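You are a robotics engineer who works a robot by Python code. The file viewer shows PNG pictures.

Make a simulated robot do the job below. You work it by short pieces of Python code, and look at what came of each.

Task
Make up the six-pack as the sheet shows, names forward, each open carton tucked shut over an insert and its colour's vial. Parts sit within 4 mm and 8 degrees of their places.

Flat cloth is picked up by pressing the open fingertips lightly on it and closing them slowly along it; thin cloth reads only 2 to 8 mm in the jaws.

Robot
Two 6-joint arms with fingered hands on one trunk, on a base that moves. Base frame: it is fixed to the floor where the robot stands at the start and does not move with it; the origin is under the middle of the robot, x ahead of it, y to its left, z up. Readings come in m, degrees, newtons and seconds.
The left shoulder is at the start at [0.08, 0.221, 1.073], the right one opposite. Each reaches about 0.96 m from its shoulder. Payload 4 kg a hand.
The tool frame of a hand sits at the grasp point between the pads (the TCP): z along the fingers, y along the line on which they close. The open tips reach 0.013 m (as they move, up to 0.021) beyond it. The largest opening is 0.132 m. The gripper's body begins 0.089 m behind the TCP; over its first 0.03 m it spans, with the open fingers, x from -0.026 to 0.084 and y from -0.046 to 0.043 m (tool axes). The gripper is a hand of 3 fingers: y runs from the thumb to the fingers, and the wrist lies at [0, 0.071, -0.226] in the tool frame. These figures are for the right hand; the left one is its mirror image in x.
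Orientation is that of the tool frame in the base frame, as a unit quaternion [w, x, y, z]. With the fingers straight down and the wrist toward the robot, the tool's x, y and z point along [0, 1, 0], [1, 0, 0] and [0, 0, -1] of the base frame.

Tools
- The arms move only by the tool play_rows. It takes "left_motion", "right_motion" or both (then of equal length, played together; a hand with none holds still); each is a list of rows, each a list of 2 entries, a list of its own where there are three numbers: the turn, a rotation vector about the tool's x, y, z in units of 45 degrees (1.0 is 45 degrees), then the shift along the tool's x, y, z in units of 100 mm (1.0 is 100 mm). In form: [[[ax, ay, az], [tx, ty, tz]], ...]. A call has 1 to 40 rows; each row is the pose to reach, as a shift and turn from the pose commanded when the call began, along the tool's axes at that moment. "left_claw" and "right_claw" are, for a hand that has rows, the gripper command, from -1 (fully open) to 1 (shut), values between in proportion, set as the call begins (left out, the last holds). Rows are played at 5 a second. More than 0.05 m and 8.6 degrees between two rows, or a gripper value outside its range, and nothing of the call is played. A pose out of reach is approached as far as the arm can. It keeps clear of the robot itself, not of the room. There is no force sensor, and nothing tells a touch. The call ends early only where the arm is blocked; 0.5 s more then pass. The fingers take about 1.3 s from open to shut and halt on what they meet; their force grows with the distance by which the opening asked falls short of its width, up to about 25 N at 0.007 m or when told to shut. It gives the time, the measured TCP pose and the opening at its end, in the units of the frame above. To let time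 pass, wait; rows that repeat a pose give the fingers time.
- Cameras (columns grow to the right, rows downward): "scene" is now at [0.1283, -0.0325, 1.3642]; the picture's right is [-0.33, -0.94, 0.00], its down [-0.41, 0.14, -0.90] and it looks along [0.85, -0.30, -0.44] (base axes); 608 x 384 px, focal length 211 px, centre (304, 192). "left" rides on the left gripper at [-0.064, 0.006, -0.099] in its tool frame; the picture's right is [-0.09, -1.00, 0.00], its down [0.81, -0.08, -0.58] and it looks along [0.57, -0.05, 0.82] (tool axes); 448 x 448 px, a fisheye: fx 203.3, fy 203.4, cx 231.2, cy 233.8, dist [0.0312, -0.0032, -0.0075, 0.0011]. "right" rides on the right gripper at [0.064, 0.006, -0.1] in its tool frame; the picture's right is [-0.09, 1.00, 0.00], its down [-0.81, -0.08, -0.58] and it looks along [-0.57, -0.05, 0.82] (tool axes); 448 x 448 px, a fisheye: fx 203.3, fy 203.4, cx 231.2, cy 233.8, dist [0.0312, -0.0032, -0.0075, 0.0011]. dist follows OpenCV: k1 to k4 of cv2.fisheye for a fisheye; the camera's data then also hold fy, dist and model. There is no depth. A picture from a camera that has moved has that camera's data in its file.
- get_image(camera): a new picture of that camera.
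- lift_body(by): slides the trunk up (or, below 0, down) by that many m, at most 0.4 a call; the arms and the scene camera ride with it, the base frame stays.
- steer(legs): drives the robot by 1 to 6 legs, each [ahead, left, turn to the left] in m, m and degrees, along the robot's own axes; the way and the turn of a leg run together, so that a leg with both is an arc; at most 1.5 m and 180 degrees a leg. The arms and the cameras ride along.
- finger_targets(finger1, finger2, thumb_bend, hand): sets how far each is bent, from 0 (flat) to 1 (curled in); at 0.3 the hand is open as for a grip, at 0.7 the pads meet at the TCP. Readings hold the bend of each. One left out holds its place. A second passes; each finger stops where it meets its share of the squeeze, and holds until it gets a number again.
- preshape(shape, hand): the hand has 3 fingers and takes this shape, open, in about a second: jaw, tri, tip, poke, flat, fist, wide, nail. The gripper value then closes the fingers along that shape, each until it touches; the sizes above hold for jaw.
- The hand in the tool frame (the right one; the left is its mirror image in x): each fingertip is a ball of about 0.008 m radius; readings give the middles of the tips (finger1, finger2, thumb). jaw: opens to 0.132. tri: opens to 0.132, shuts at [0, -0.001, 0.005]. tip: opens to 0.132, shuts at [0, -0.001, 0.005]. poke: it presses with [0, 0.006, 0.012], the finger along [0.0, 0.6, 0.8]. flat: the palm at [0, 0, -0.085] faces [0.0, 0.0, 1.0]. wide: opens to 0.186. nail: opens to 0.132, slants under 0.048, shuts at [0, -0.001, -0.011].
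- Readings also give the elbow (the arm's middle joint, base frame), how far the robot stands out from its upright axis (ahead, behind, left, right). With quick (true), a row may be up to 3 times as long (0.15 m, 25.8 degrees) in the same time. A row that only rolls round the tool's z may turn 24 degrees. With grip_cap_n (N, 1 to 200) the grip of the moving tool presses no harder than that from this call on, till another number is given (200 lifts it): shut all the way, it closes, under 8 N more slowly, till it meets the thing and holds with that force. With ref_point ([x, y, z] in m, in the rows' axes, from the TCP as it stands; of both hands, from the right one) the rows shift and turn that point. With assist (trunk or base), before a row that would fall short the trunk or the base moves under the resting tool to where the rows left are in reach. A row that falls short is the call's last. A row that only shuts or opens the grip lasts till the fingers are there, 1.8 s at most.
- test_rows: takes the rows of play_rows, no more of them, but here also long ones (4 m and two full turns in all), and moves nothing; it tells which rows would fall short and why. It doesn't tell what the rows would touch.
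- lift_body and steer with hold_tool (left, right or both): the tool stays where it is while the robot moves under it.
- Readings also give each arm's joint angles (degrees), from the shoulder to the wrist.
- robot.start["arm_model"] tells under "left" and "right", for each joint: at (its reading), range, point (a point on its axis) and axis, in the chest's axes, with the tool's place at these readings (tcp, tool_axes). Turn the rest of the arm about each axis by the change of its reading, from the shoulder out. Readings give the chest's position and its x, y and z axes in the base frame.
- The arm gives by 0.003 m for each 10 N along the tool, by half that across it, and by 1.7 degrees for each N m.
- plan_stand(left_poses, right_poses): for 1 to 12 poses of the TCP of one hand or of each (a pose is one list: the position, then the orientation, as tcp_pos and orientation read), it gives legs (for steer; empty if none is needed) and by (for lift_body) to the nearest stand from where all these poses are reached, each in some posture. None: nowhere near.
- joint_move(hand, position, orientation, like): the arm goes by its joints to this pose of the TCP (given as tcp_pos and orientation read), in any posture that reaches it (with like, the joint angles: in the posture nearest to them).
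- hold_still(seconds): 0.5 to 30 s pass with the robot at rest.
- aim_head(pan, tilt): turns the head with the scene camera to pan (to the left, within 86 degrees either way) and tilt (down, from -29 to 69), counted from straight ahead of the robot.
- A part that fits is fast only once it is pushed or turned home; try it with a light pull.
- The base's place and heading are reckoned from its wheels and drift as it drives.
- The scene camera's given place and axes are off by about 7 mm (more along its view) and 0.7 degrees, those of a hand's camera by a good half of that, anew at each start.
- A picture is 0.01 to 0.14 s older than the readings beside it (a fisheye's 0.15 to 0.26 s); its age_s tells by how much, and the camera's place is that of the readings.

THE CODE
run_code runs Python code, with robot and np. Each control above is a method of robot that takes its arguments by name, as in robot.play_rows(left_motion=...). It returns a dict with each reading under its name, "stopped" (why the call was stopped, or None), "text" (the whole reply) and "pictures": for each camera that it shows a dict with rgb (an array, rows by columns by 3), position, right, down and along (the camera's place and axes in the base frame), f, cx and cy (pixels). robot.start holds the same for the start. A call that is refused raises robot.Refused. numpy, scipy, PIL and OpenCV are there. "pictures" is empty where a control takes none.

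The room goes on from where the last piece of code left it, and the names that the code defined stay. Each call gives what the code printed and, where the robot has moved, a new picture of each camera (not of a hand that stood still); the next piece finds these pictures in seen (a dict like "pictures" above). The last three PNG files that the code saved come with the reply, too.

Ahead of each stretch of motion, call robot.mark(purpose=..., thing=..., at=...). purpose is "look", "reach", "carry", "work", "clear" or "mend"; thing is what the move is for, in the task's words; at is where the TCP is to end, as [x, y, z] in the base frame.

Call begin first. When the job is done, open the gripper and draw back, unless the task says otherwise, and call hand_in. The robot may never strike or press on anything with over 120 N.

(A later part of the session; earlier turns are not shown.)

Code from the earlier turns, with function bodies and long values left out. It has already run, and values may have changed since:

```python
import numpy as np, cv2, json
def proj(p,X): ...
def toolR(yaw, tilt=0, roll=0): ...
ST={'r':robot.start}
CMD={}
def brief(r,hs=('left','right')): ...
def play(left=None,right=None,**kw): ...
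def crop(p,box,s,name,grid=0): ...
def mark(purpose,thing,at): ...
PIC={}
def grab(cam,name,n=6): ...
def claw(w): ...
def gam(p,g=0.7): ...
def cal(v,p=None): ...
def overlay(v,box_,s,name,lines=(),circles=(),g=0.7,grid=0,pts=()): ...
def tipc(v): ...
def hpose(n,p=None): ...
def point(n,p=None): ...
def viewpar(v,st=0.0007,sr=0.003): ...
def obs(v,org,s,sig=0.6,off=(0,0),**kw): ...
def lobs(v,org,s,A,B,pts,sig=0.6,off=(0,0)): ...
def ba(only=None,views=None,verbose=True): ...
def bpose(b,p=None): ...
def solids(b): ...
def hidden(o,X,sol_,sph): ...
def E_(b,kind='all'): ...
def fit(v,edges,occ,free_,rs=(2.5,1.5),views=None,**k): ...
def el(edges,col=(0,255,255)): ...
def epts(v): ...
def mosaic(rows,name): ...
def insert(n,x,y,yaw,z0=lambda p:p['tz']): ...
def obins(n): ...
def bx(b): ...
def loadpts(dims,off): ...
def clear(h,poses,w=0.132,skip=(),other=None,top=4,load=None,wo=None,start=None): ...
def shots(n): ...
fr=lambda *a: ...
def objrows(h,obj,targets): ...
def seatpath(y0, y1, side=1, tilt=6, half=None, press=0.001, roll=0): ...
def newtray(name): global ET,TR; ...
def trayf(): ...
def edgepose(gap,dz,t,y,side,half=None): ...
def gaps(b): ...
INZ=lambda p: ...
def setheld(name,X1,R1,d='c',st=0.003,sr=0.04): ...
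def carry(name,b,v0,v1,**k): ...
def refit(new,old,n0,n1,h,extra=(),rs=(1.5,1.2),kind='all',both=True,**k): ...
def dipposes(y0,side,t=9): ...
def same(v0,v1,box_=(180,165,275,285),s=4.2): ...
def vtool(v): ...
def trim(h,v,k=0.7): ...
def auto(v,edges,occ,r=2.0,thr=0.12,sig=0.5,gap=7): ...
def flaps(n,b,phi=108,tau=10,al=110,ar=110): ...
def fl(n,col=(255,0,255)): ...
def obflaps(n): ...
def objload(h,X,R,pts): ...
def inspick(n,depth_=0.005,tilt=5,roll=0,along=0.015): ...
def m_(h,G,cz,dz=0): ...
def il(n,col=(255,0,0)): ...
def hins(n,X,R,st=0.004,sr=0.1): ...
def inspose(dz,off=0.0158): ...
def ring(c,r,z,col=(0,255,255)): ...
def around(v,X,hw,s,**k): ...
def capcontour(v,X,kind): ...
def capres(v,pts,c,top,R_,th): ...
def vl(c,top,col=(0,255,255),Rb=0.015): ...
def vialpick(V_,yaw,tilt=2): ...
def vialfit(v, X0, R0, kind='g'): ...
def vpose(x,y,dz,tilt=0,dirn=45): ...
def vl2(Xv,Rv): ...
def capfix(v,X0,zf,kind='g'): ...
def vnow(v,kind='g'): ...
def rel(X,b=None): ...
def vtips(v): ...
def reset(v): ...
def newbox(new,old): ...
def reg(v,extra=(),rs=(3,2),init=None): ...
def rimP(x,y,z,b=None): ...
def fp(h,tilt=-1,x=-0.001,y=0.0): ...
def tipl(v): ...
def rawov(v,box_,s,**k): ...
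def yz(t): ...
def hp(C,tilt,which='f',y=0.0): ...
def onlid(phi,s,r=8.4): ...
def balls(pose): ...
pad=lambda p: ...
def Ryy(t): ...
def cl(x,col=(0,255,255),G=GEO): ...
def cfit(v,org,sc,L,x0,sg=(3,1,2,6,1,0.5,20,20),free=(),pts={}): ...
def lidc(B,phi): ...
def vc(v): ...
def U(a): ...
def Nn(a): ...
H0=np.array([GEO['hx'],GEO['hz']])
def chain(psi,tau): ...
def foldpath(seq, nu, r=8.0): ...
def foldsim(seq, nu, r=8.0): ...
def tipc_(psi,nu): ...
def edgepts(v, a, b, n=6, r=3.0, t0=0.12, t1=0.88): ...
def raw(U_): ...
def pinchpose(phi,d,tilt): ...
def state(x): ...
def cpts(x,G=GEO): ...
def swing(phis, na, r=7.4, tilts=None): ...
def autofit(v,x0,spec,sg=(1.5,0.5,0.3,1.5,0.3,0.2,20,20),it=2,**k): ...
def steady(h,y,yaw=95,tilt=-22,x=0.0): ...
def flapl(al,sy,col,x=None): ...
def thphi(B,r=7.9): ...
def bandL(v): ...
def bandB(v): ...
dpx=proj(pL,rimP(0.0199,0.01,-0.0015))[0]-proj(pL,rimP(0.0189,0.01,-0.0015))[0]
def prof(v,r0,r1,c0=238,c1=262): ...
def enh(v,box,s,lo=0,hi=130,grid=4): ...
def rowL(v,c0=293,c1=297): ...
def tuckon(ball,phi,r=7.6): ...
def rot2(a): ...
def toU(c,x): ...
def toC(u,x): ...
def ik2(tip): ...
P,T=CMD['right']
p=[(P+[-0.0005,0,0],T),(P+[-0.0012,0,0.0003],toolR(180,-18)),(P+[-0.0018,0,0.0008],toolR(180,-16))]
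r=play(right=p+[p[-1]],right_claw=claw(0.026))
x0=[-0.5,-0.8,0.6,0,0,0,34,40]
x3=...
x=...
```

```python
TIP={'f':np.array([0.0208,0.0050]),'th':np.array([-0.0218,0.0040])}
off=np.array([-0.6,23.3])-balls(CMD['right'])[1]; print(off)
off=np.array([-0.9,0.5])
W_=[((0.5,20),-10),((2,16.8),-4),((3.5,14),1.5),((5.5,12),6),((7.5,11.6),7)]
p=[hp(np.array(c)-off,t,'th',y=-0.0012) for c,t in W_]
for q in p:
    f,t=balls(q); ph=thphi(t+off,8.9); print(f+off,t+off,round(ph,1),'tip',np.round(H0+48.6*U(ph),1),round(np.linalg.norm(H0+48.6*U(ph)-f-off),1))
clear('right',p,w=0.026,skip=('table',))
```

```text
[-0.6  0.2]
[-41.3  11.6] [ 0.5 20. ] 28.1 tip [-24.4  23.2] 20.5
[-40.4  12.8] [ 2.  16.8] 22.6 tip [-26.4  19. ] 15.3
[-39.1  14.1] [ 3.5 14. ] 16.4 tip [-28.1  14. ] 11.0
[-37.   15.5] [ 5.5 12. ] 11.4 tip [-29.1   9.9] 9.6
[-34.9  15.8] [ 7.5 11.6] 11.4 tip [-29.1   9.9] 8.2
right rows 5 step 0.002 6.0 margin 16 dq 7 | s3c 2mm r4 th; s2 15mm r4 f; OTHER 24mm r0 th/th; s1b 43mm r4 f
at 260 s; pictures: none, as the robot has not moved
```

```python
W_=[((0,20),-10),((0.7,16.8),-4),((1.3,14),2),((1.8,12),6),((2,11.1),7.5)]
p=[hp(np.array(c)-off,t,'th',y=-0.0012) for c,t in W_]
mark('mend','green carton tuck flap',hp((-27,1),-18,'f')[0])
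r=play(right=p)
r=robot.finger_targets(finger1=0.695,finger2=0.695,hand='right'); ST['r']=r; brief(r,['right'])
shots(115); reg('R115',rs=(3,2,1.5))
print([rel(t) for t in vtips('R115')], r['right_fingertips'],r['right_bend'],'dx',round((bandL('L115')-bandL('L85'))/dpx[1],2))
x0=[0,-0.8,0.6,0,0,0,6,0]
mosaic([[overlay('R115',(165,165,265,265),9,None,g=0.55,lines=cl(x0)),overlay('L115',(260,170,350,260),9,None,g=0.6,grid=4)]],'a.png')
```

```text
t 261.8 stopped None chest [0.2784, -0.0048, 1.4716]
  right [ 0.3894 -0.0966  0.913 ] err mm [-1.3  2.5  0.8] deg 0.6 w 0.0272 q [-24.9, -12.9, 0.0, 117.4, -13.5, -74.8, -154.5]
t 262.6 stopped None chest [0.278, -0.0046, 1.4716]
  right [ 0.388  -0.0973  0.9123] err mm [-2.6  1.8  0.1] deg 0.5 w 0.0185 q [-25.0, -12.9, 0.0, 117.4, -13.6, -74.8, -154.4]
R115 t0=-2.6(0.2) r0=0.1(0.1) t1=0.7(0.3) r1=0.4(0.1) t2=1.7(0.2) r2=-0.1(0.1)
[array([-28.3, -11.8,  15. ]), array([-28.6,  13. ,  15.1]), array([ 2.3,  0.7, 12.3])] [[0.0123, 0.0099, 0.0049], [-0.0125, 0.0104, 0.0051], [-0.0004, -0.0207, 0.0037]] [0.69, 0.69, 0.63] dx 0.06
at 263 s; pictures: scene, right, a.png
```

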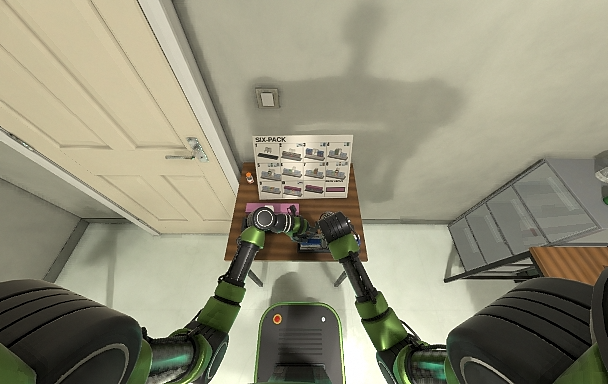

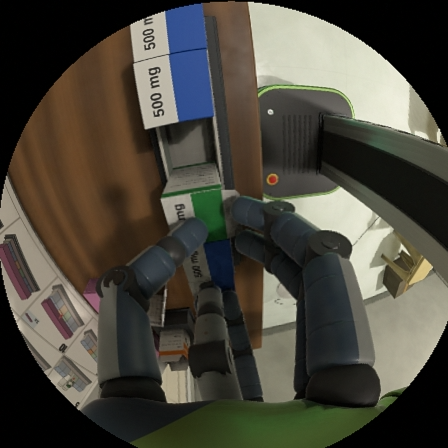

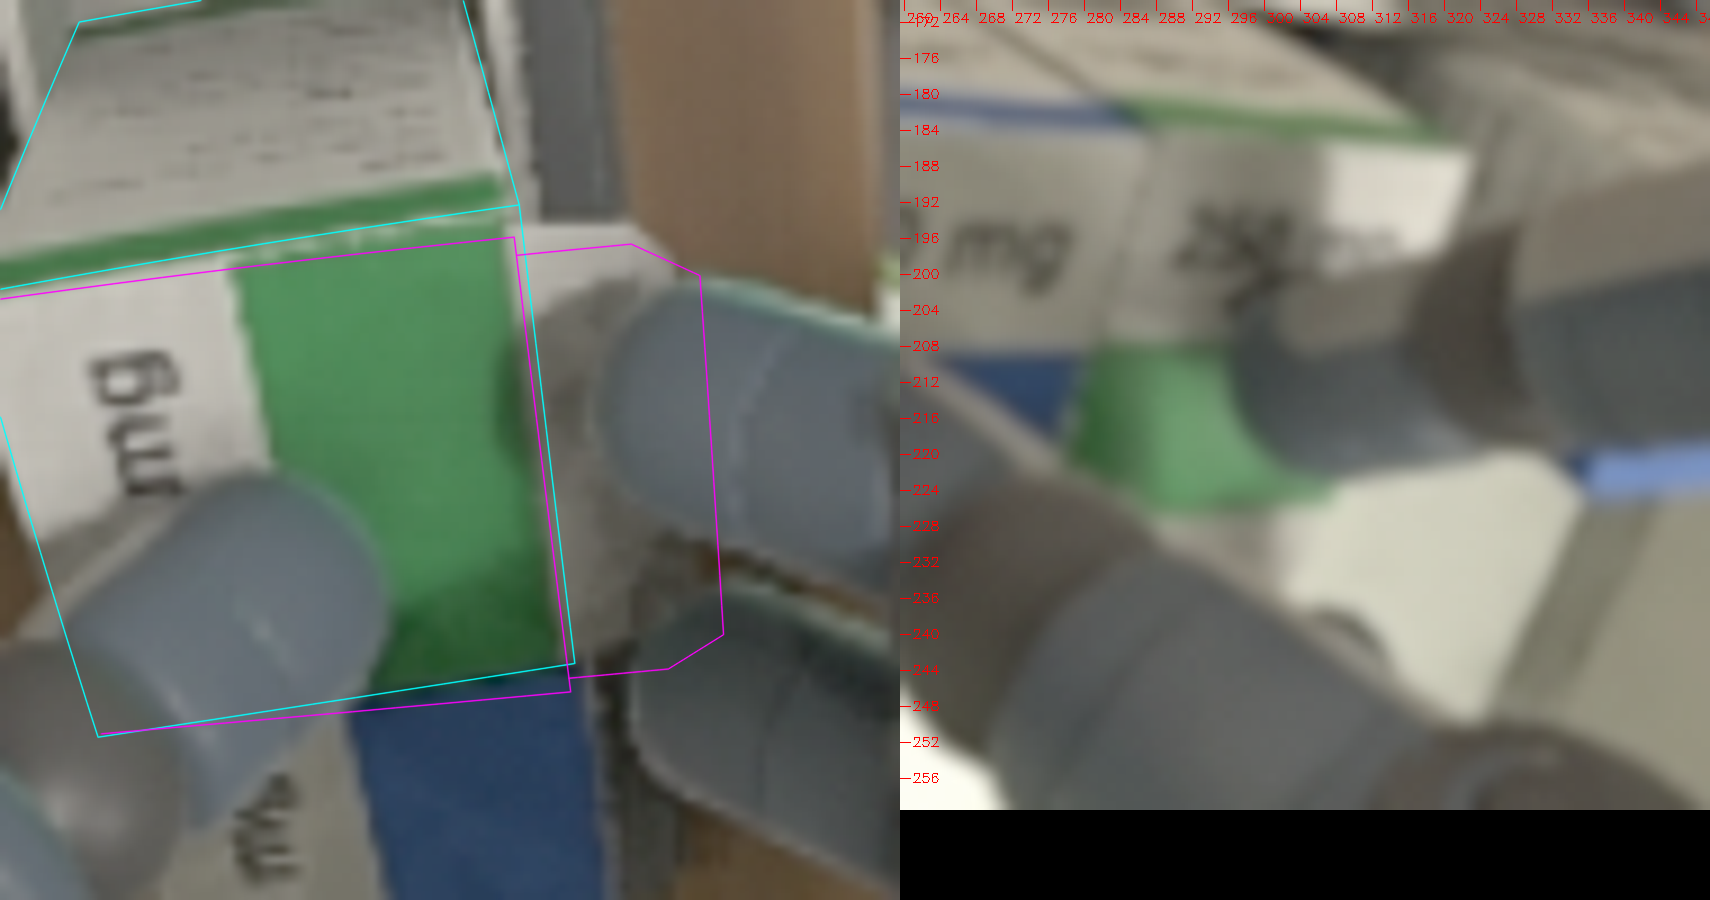

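```python
TIP={'f':np.array([0.0101,0.0050]),'th':np.array([-0.0210,0.0039])}
off=np.array([2.3,12.3])-balls(CMD['right'])[1]; print(off, np.array([-28.45,15])-balls(CMD['right'])[0])
off=np.array([-0.8,0.9])
W_=[((-27.2,12.3),2),((-27,9.3),-4),((-27.2,6.3),-10),((-27.5,3.3),-15.5),((-27.7,0.8),-20)]
p=[hp(np.array(c)-off,t,'f',y=-0.0012) for c,t in W_]
for q in p:
    f,t=balls(q); ph=thphi(t+off,8.9); print(f+off,t+off,round(ph,1))
r=play(right=p+[p[-1]])
shots(116); reg('R116',rs=(3,2,1.5))
print([rel(t) for t in vtips('R116')], r['right_fingertips'],r['right_bend'],'dx',round((bandL('L116')-bandL('L85'))/dpx[1],2))
x0=[0,-0.8,0.6,0,0,0,5,65]
mosaic([[overlay('R116',(165,165,265,265),9,None,g=0.55,lines=cl(x0)),overlay('L116',(260,170,350,260),9,None,g=0.6,grid=4)]],'a.png')
```

```text
[0.2 1.5] [0.45 1.2 ]
[-27.2  12.3] [ 3.9 12.3] 11.3
[-27.    9.3] [ 3.9 12.6] 12.3
[-27.2   6.3] [ 3.2 12.8] 12.5
[-27.5   3.3] [ 2.2 12.7] 11.5
[-27.7   0.8] [ 1.1 12.5] 10.3
t 264.4 stopped None chest [0.2769, -0.0034, 1.4702]
  right [ 0.3877 -0.0982  0.9093] err mm [-2.   0.9  6.5] deg 0.6 w 0.0177 q [-37.0, -27.5, 0.0, 119.8, -44.3, -47.6, -125.6]
R116 t0=-1.2(0.2) r0=-0.0(0.1) t1=0.2(0.2) r1=0.1(0.1) t2=1.6(0.2) r2=-0.3(0.1)
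[array([-25.4, -12.2,   6.1]), array([-26.9,  12. ,   4.2]), array([ 2.1, -0.6, 17.7])] [[0.0121, 0.0073, 0.0055], [-0.0121, 0.0094, 0.0069], [0.0004, -0.0225, 0.0041]] [0.7, 0.69, 0.62] dx 0.58
at 265 s; pictures: scene, right, a.png
```

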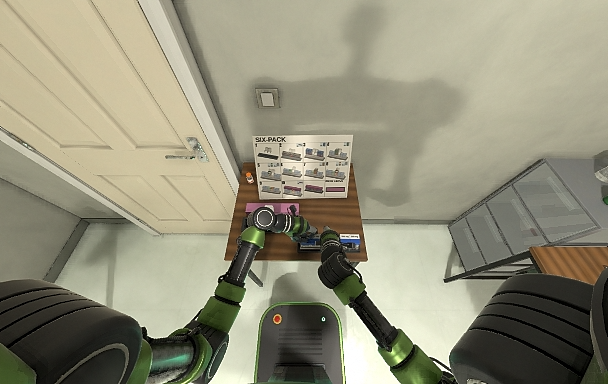

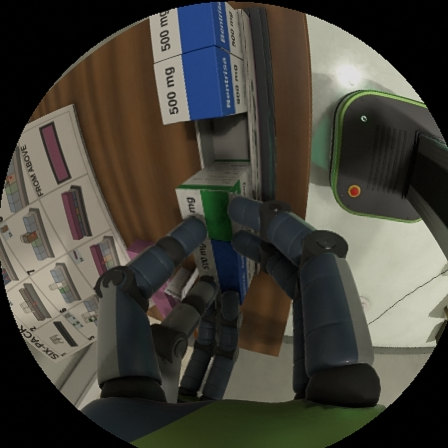

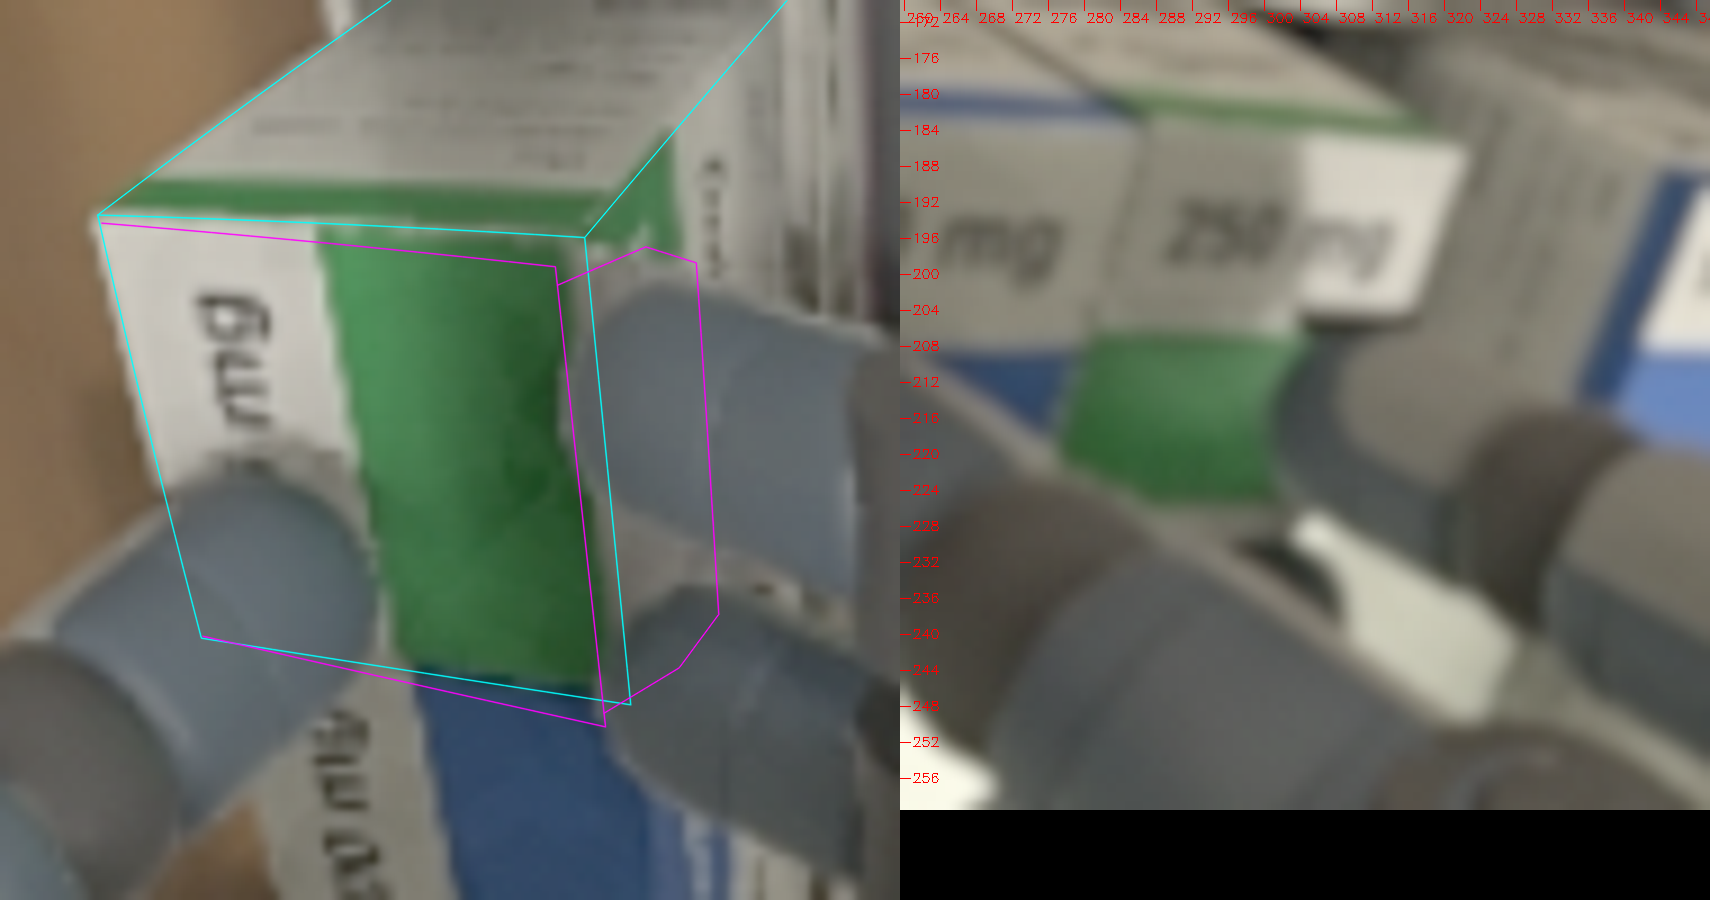

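```python
a=enh('R116',(222,184,262,254),13,hi=150)
b=overlay('R116',(222,184,262,254),13,None,g=0.55,lines=cl([0.3,-0.8,0,0,0,0,0,40],(0,255,255))[-5:]+[(l[0],l[1],(255,255,0)) for l in cl([0.3,-0.8,0,0,0,0,0,60])[-5:]]+[(l[0],l[1],(255,0,0)) for l in cl([0.3,-0.8,0,0,0,0,0,80])[-5:]]+cl([0.3,-0.8,0,0,0,0,0,80])[:4])
c=overlay('L116',(270,205,320,255),14,None,g=0.5)
mosaic([[a,b,c]],'a.png'); print(rel(cal('R116')['position']))
```

```text
[-60.3 -66.9 101. ]
at 265 s; pictures: a.png
```

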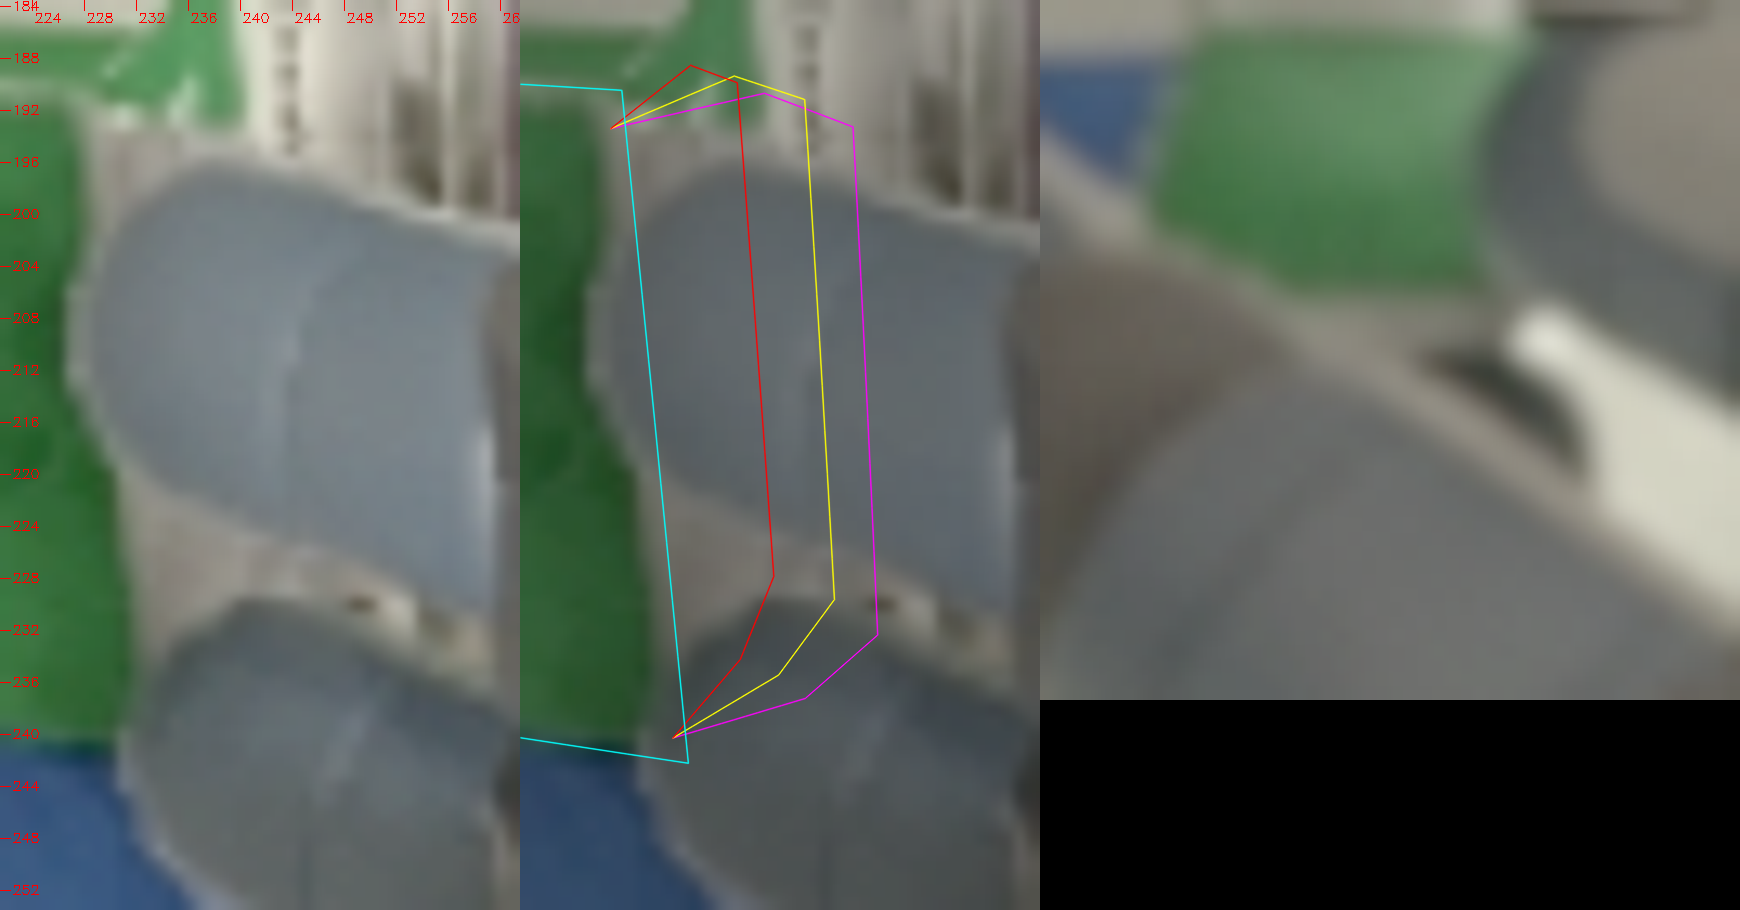

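```python
TIP={'f':np.array([0.0099,0.0050]),'th':np.array([-0.0212,0.0039])}
off=np.array([-0.3,0.9])
W_=[((-28.3,4.5),-14),((-30.3,7.3),-8.5),((-31,5),-12.5),((-30.8,2),-17.5),((-30.2,-0.8),-22.5),((-29.2,-2.8),-26)]
p=[hp(np.array(c)-off,t,'f',y=-0.0012) for c,t in W_]
for q in p:
    f,t=balls(q); ph=thphi(t+off,8.9); print(f+off,t+off,round(ph,1))
r=play(right=p+[p[-1]])
shots(117); reg('R117',rs=(3,2,1.5))
print([rel(t) for t in vtips('R117')], r['right_fingertips'],r['right_bend'],'dx',round((bandL('L117')-bandL('L85'))/dpx[1],2))
x0=[0,-0.8,0.6,0,0,0,5,65]
mosaic([[overlay('R117',(165,165,265,265),9,None,g=0.55,lines=cl(x0)),overlay('L117',(260,170,350,260),9,None,g=0.6,grid=4)]],'a.png')
```

```text
[-28.3   4.5] [ 1.6 13.1] 12.3
[-30.3   7.3] [ 0.3 13. ] 11.3
[-31.   5.] [-0.9 12.8] 10.1
[-30.8   2. ] [-1.5 12.4] 8.8
[-30.2  -0.8] [-1.9 12.1] 7.9
[-29.2  -2.8] [-1.7 11.8] 7.1
t 266.5 stopped None chest [0.2766, -0.0031, 1.4703]
  right [ 0.3845 -0.097   0.9068] err mm [-2.1  2.1  6.9] deg 0.4 w 0.0149 q [-41.7, -29.8, 0.0, 118.0, -57.7, -45.9, -112.1]
R117 t0=-1.3(0.2) r0=0.2(0.1) t1=1.3(0.2) r1=0.3(0.1) t2=-0.5(0.2) r2=-0.0(0.1)
[array([-25.7, -11.6,   7.9]), array([-26.6,  12.6,   7.2]), array([-1.3, -0.5, 20.3])] [[0.0117, 0.0048, 0.0045], [-0.0125, 0.0061, 0.0047], [0.0004, -0.0225, 0.0041]] [0.71, 0.71, 0.62] dx 1.33
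at 266 s; pictures: scene, right, a.png
```

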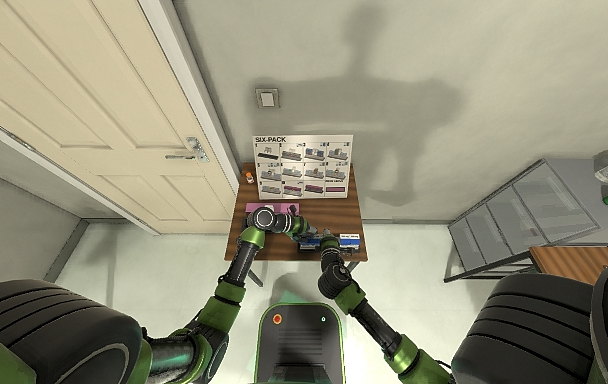

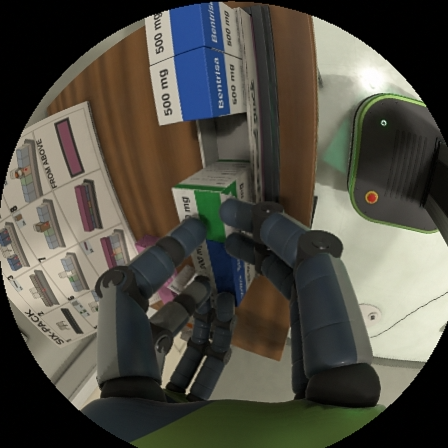

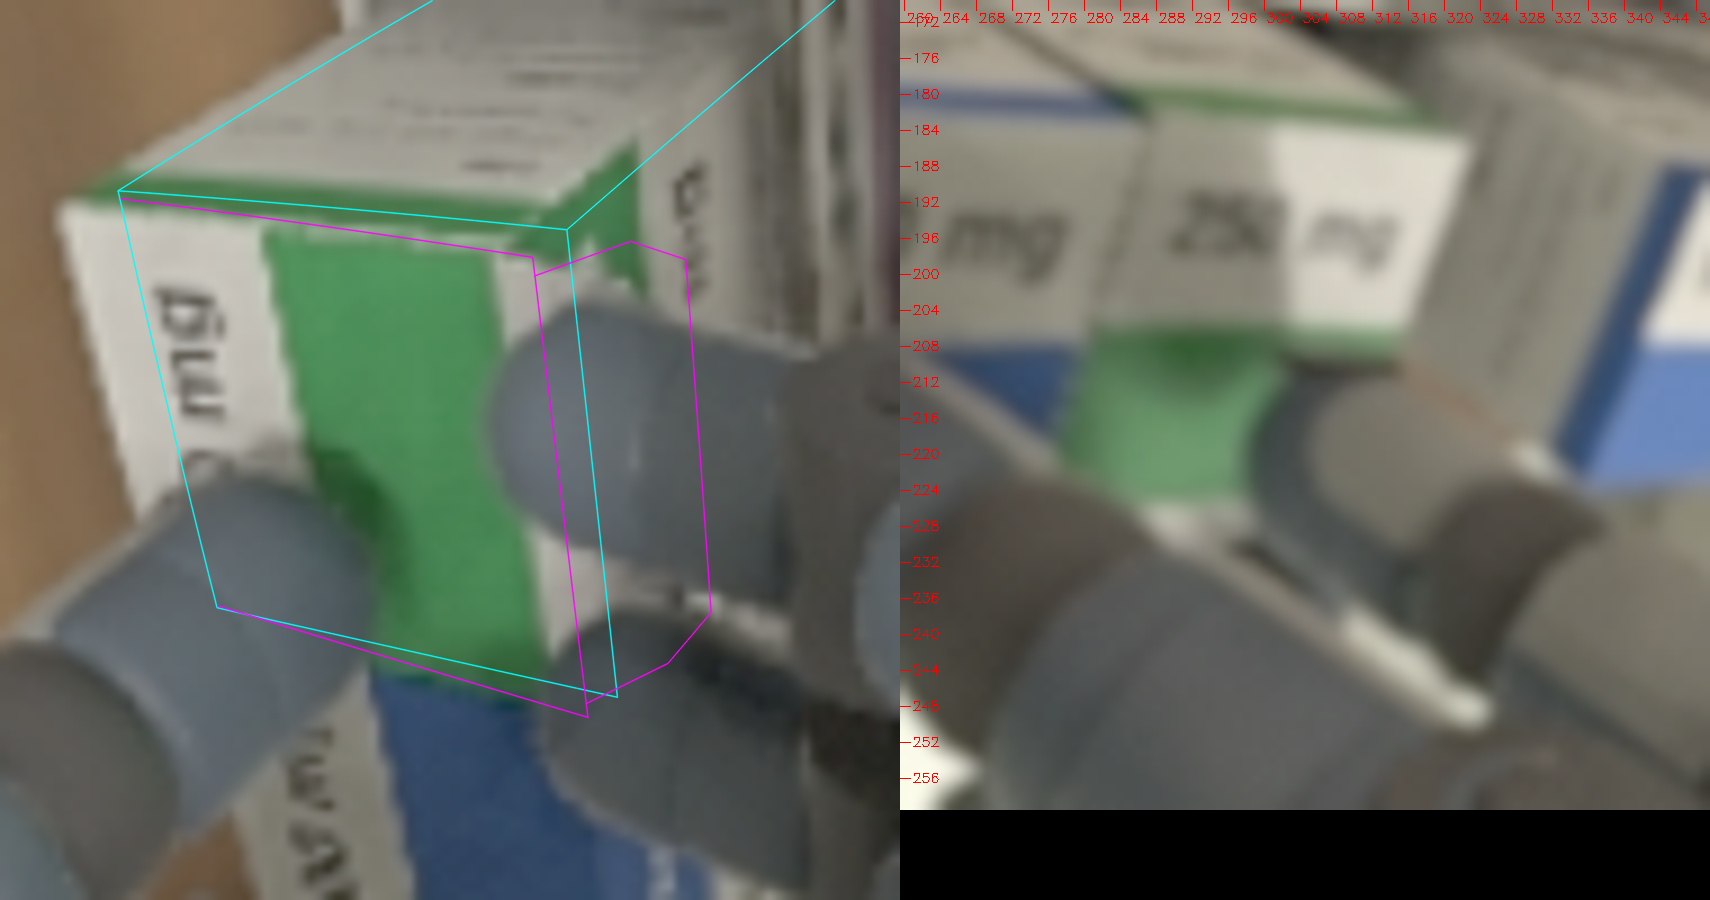

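```python
x,B=cfit('R117',(165,165),9,{'BRT-FRT':[(100,205),(300,222),(490,236)],'FRT-FRB':[(560,205),(635,142)],'eL-eR':[(493,280),(530,540),(545,640)],'hR-eR':[(265,231),(380,246),(480,257)],'hR-hL':[(66,250),(135,510)],'eL-hL':[(380,675),(520,712)]},[3,0,0,1,0,0,0,10],sg=(3,1,2,1.5,1,0.5,2,1))
x6,B6=cfit('R116',(165,165),9,{'BRT-FRT':[(150,211),(350,217),(560,224)],'FRT-FRB':[(615,195),(668,135)],'eL-eR':[(570,260),(598,520),(606,620)],'hR-eR':[(320,226),(440,232),(555,238)],'hR-hL':[(98,250),(160,480)],'eL-hL':[(420,663),(590,685)]},[0,0,0,0,0,0,0,10],sg=(3,1,2,1.5,1,0.5,2,1))
ims=[]
for v,xx,bx in(('R116',x6,(215,184,260,256)),('R117',x,(208,184,253,256))):
    L=[]
    for ta,col in((0,(0,255,255)),(20,(255,255,0)),(40,(255,0,0))): L+=[(l[0],l[1],col) for l in cl(np.r_[xx[:7],ta])[-6:]]
    ims.append(overlay(v,bx,12,None,g=0.5,lines=L,circles=[(t,0.0075) for t in vtips(v)[:2]]))
ims.append(enh('R117',(208,184,253,256),12,hi=150))
mosaic([ims],'a.png')
grab('scene','S117',n=6); u=proj(cal('S117'),rimP(0,0,0))[0].astype(int)
crop(gam(PIC['S117'],0.7),(u[0]-50,u[1]-30,u[0]+50,u[1]+30),10,'b.png');
```

```text
dx=2.3(0.6) dy=-1.3(0.5) dz=4.5(0.8) pitch=-0.4(1.0) yaw=-0.2(0.5) roll=0.1(0.4) phi=1.3(0.9) tau=10.0(1.0) {}
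balls in carton frame [[-27.8, -10.6, 3.6], [-29.0, 13.6, 2.9], [-3.4, 0.8, 15.8]]
dx=0.7(0.4) dy=-0.9(0.4) dz=-0.1(0.8) pitch=-0.3(1.0) yaw=-0.2(0.5) roll=0.1(0.5) phi=-0.1(0.9) tau=10.0(1.0) {}
balls in carton frame [[-26.0, -11.5, 6.3], [-27.8, 12.7, 4.5], [1.4, 0.4, 17.8]]
at 266 s; pictures: a.png, b.png
```

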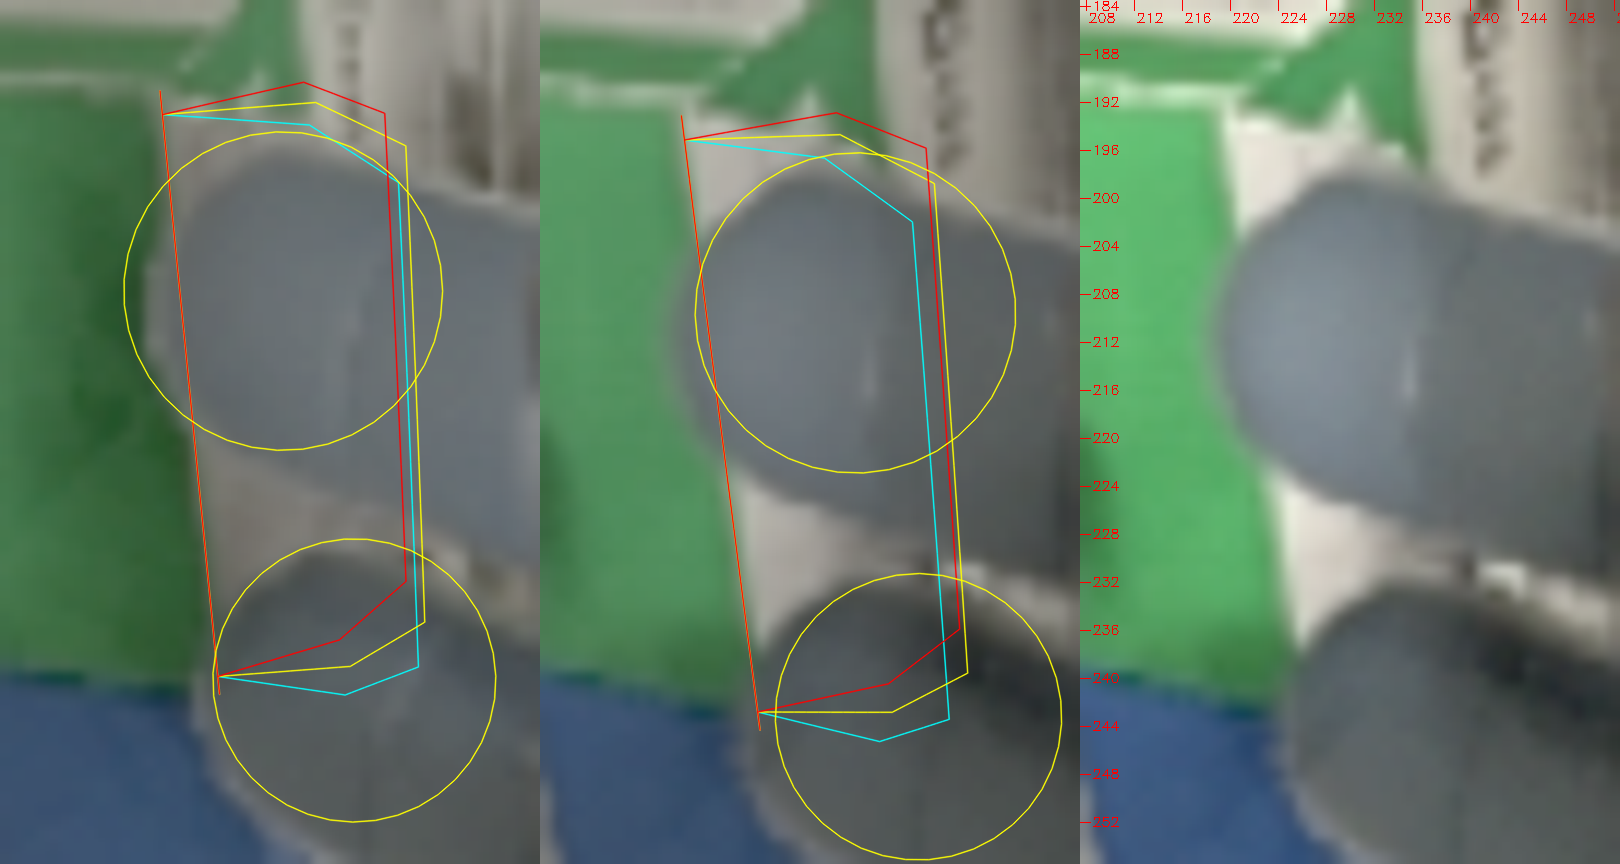

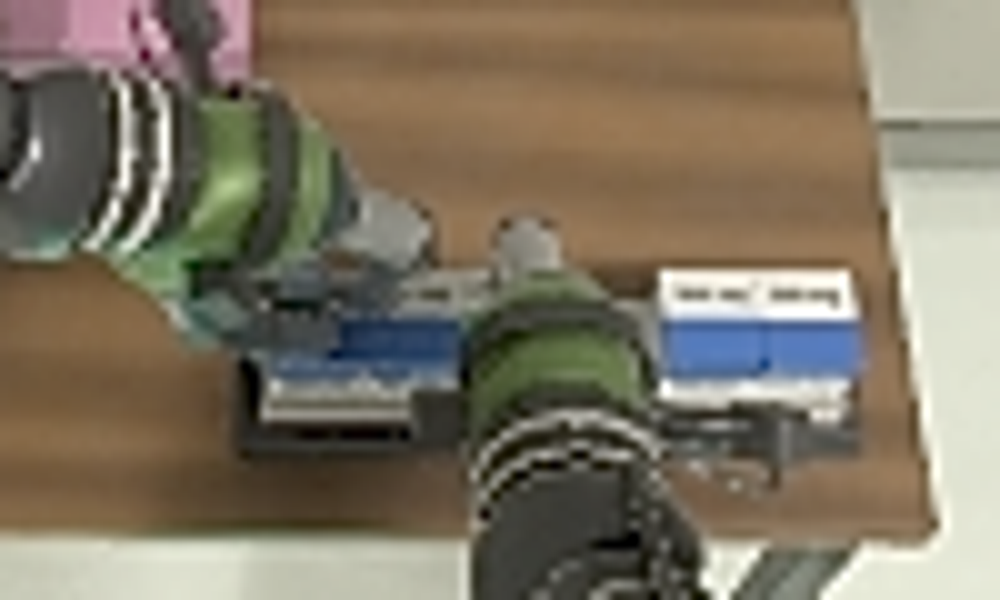

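```python
W_=[((-29.5,1),-20),((-30,5.5),-12),((-30.8,9.5),-4.5),((-32.3,12),0.5),((-34.3,12),0.5)]
p=[hp(np.array(c)-off,t,'f',y=-0.0012) for c,t in W_]
for q in p:
    f,t=balls(q); ph=thphi(t+off,8.9); print(f+off,t+off,round(ph,1))
r=play(right=p+[p[-1]])
shots(118); reg('R118',rs=(3,2,1.5))
print([rel(t) for t in vtips('R118')], r['right_fingertips'],r['right_bend'],'dx',round((bandL('L118')-bandL('L85'))/dpx[1],2),round(bandB('L118'),2))
x0=[0,-0.8,0.6,0,0,0,4,0]
mosaic([[overlay('R118',(155,165,255,265),9,None,g=0.55,lines=cl(x0)),overlay('L118',(260,170,350,260),9,None,g=0.6,grid=4)]],'a.png')
```

```text
[-29.5   1. ] [-0.7 12.7] 9.9
[-30.    5.5] [ 0.2 13. ] 11.2
[-30.8   9.5] [ 0.1 13. ] 11.2
[-32.3  12. ] [-1.2 12.8] 10.0
[-34.3  12. ] [-3.2 12.8] 9.1
t 268.3 stopped None chest [0.2772, -0.0047, 1.4714]
  right [ 0.3833 -0.0975  0.9127] err mm [-1.5  1.6  1.9] deg 0.5 w 0.0188 q [-27.8, -17.7, 0.0, 120.1, -18.4, -67.5, -150.3]
R118 t0=-0.7(0.2) r0=0.1(0.1) t1=-0.5(0.3) r1=0.2(0.1) t2=0.5(0.2) r2=0.0(0.1)
[array([-33. , -11.9,  11.8]), array([-33.8,  12.2,  11.1]), array([-1.3, -0.2, 12.5])] [[0.0122, 0.0091, 0.0051], [-0.0119, 0.01, 0.006], [0.0004, -0.0225, 0.0041]] [0.69, 0.69, 0.62] dx 0.35 182.33
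at 268 s; pictures: scene, right, a.png
```

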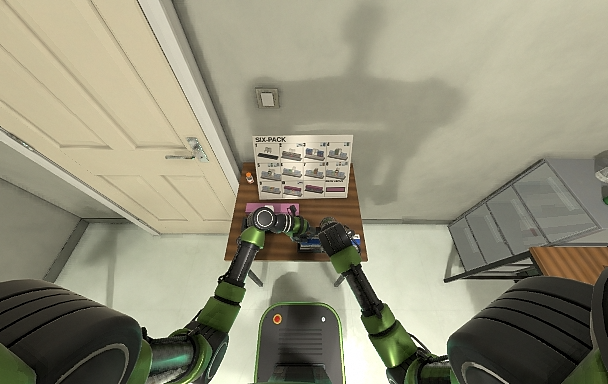

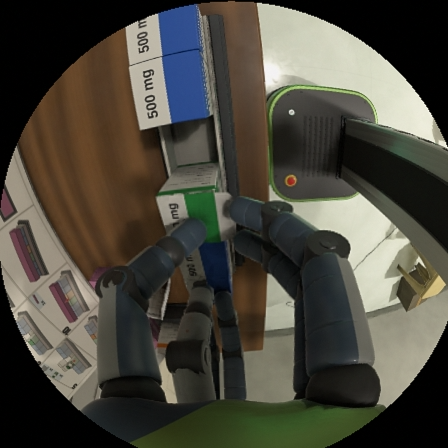

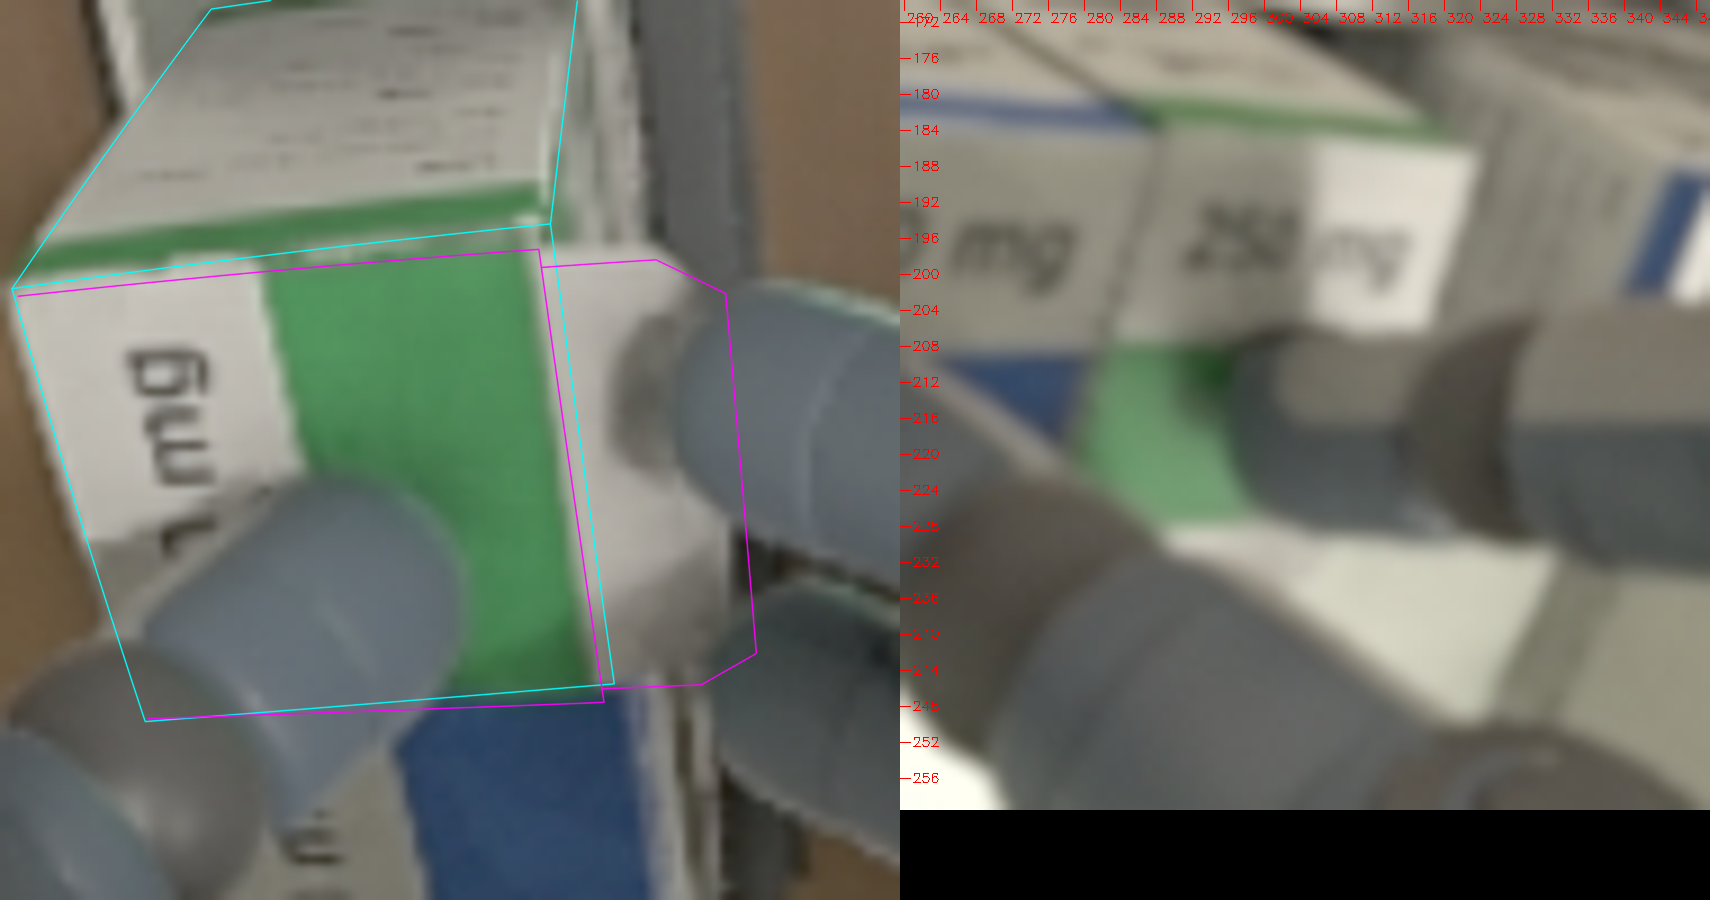

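```python
off=np.array([0.6,0.4])
W_=[((-34,9.7),-3.5),((-34.7,7.3),-8),((-34.9,4.8),-12.5)]
p=[hp(np.array(c)-off,t,'f',y=-0.0012) for c,t in W_]
r=play(right=p+[p[-1]])
shots(119); reg('R119',rs=(3,2,1.5))
print([rel(t) for t in vtips('R119')], r['right_fingertips'],r['right_bend'],'dx',round((bandL('L119')-bandL('L85'))/dpx[1],2),round(bandB('L119'),2))
x0=[0,-0.8,0.6,0,0,0,2,22]
mosaic([[overlay('R119',(155,165,255,265),9,None,g=0.55,lines=cl(x0)),overlay('L119',(260,170,350,260),9,None,g=0.6,grid=4)]],'a.png')
```

```text
t 269.6 stopped None chest [0.2771, -0.0049, 1.4713]
  right [ 0.3791 -0.0969  0.9073] err mm [-2.8  2.2  1.1] deg 0.6 w 0.0188 q [-34.4, -25.0, 0.0, 120.9, -33.4, -54.2, -135.8]
R119 t0=-1.3(0.2) r0=0.1(0.1) t1=-0.0(0.3) r1=0.3(0.1) t2=-0.3(0.2) r2=-0.2(0.1)
[array([-37.6, -12.6,   5.2]), array([-37.,  12.,   4.]), array([-5.7, -0.4, 12.7])] [[0.0127, 0.0102, 0.0047], [-0.0119, 0.01, 0.006], [0.0004, -0.0225, 0.0041]] [0.69, 0.69, 0.62] dx 0.5 181.83
at 270 s; pictures: scene, right, a.png
```

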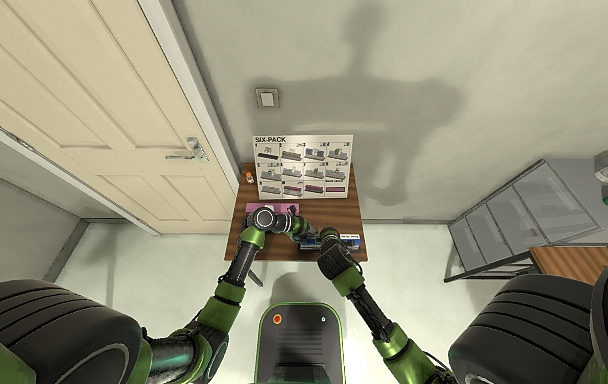

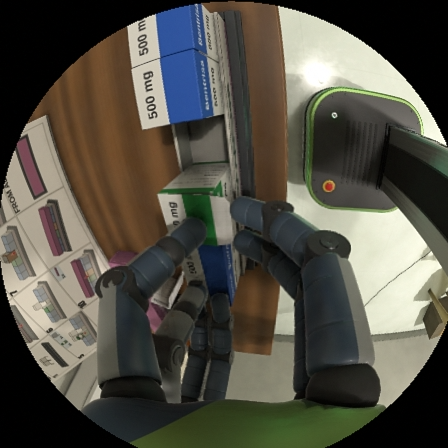

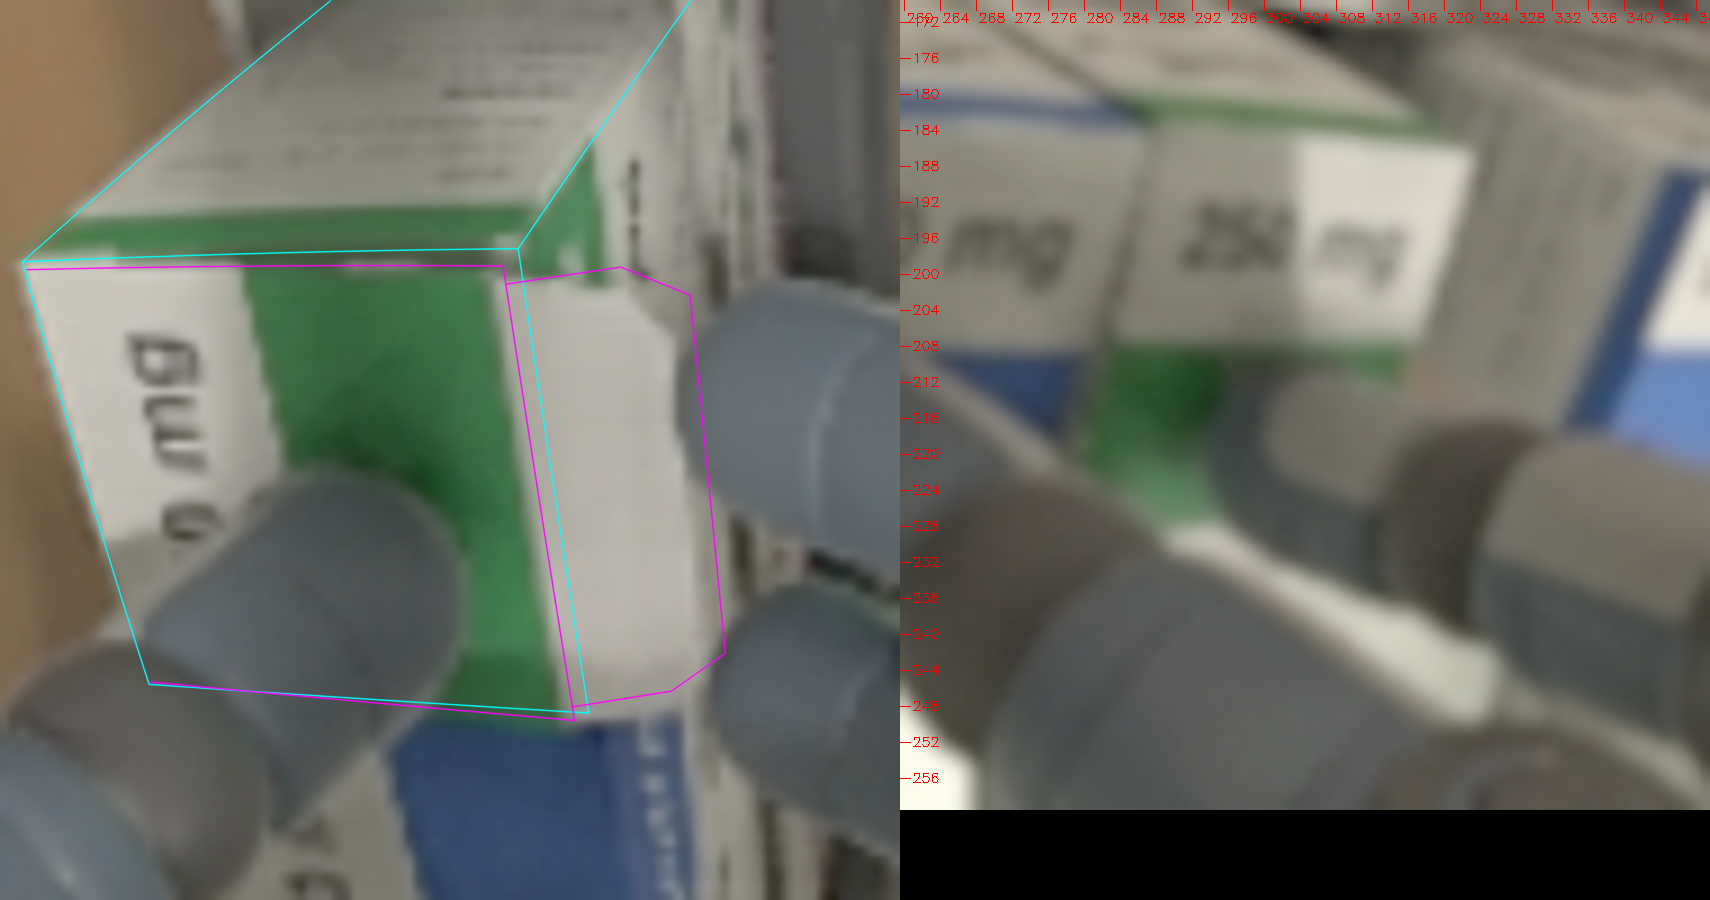

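```python
TIP={'f':np.array([0.0100,0.0052]),'th':np.array([-0.0220,0.0040])}
W_=[((-36.5,8.5),-5.5,0.3),((-34,11.5),0,0.6),((-32.2,11),-1,0),((-32,8),-6,-1),((-32.2,5),-11.5,-1.5),((-32.2,3),-15.3,-1.6)]
p=[hp(np.array(c)-[o,0.2],t,'f',y=-0.0012) for c,t,o in W_]
for q in p: print(balls(q))
r=play(right=p+[p[-1]])
shots(120); reg('R120',rs=(3,2,1.5))
print([rel(t) for t in vtips('R120')], r['right_fingertips'],r['right_bend'],'dx',round((bandL('L120')-bandL('L85'))/dpx[1],2),round(bandB('L120'),2))
x0=[0,-0.8,0.6,0,0,0,2,25]
mosaic([[overlay('R120',(155,165,255,265),9,None,g=0.55,lines=cl(x0)),overlay('L120',(260,170,350,260),9,None,g=0.6,grid=4)]],'a.png')
```

```text
[array([-36.8,   8.3]), array([-5.1, 12.6])]
[array([-34.6,  11.3]), array([-2.6, 12.5])]
[array([-32.2,  10.8]), array([-0.2, 12.6])]
[array([-31. ,   7.8]), array([ 0.7, 12.3])]
[array([-30.7,   4.8]), array([ 0.4, 12.4])]
[array([-30.6,   2.8]), array([-0.1, 12.4])]
t 271.5 stopped None chest [0.2784, -0.0031, 1.471]
  right [ 0.384  -0.0985  0.9067] err mm [-2.5  0.6  1.5] deg 0.5 w 0.0188 q [-35.1, -25.7, 0.0, 120.3, -37.0, -51.6, -132.5]
R120 t0=-1.6(0.2) r0=-0.0(0.1) t1=0.2(0.2) r1=0.2(0.1) t2=-0.0(0.2) r2=-0.2(0.1)
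[array([-32.7, -12.9,   5.2]), array([-32.1,  11.2,   5.3]), array([-1.2, -0.9, 14.4])] [[0.0127, 0.0102, 0.0047], [-0.0114, 0.0098, 0.0048], [0.0004, -0.0225, 0.0041]] [0.69, 0.69, 0.62] dx 0.91 181.84
at 271 s; pictures: scene, right, a.png
```

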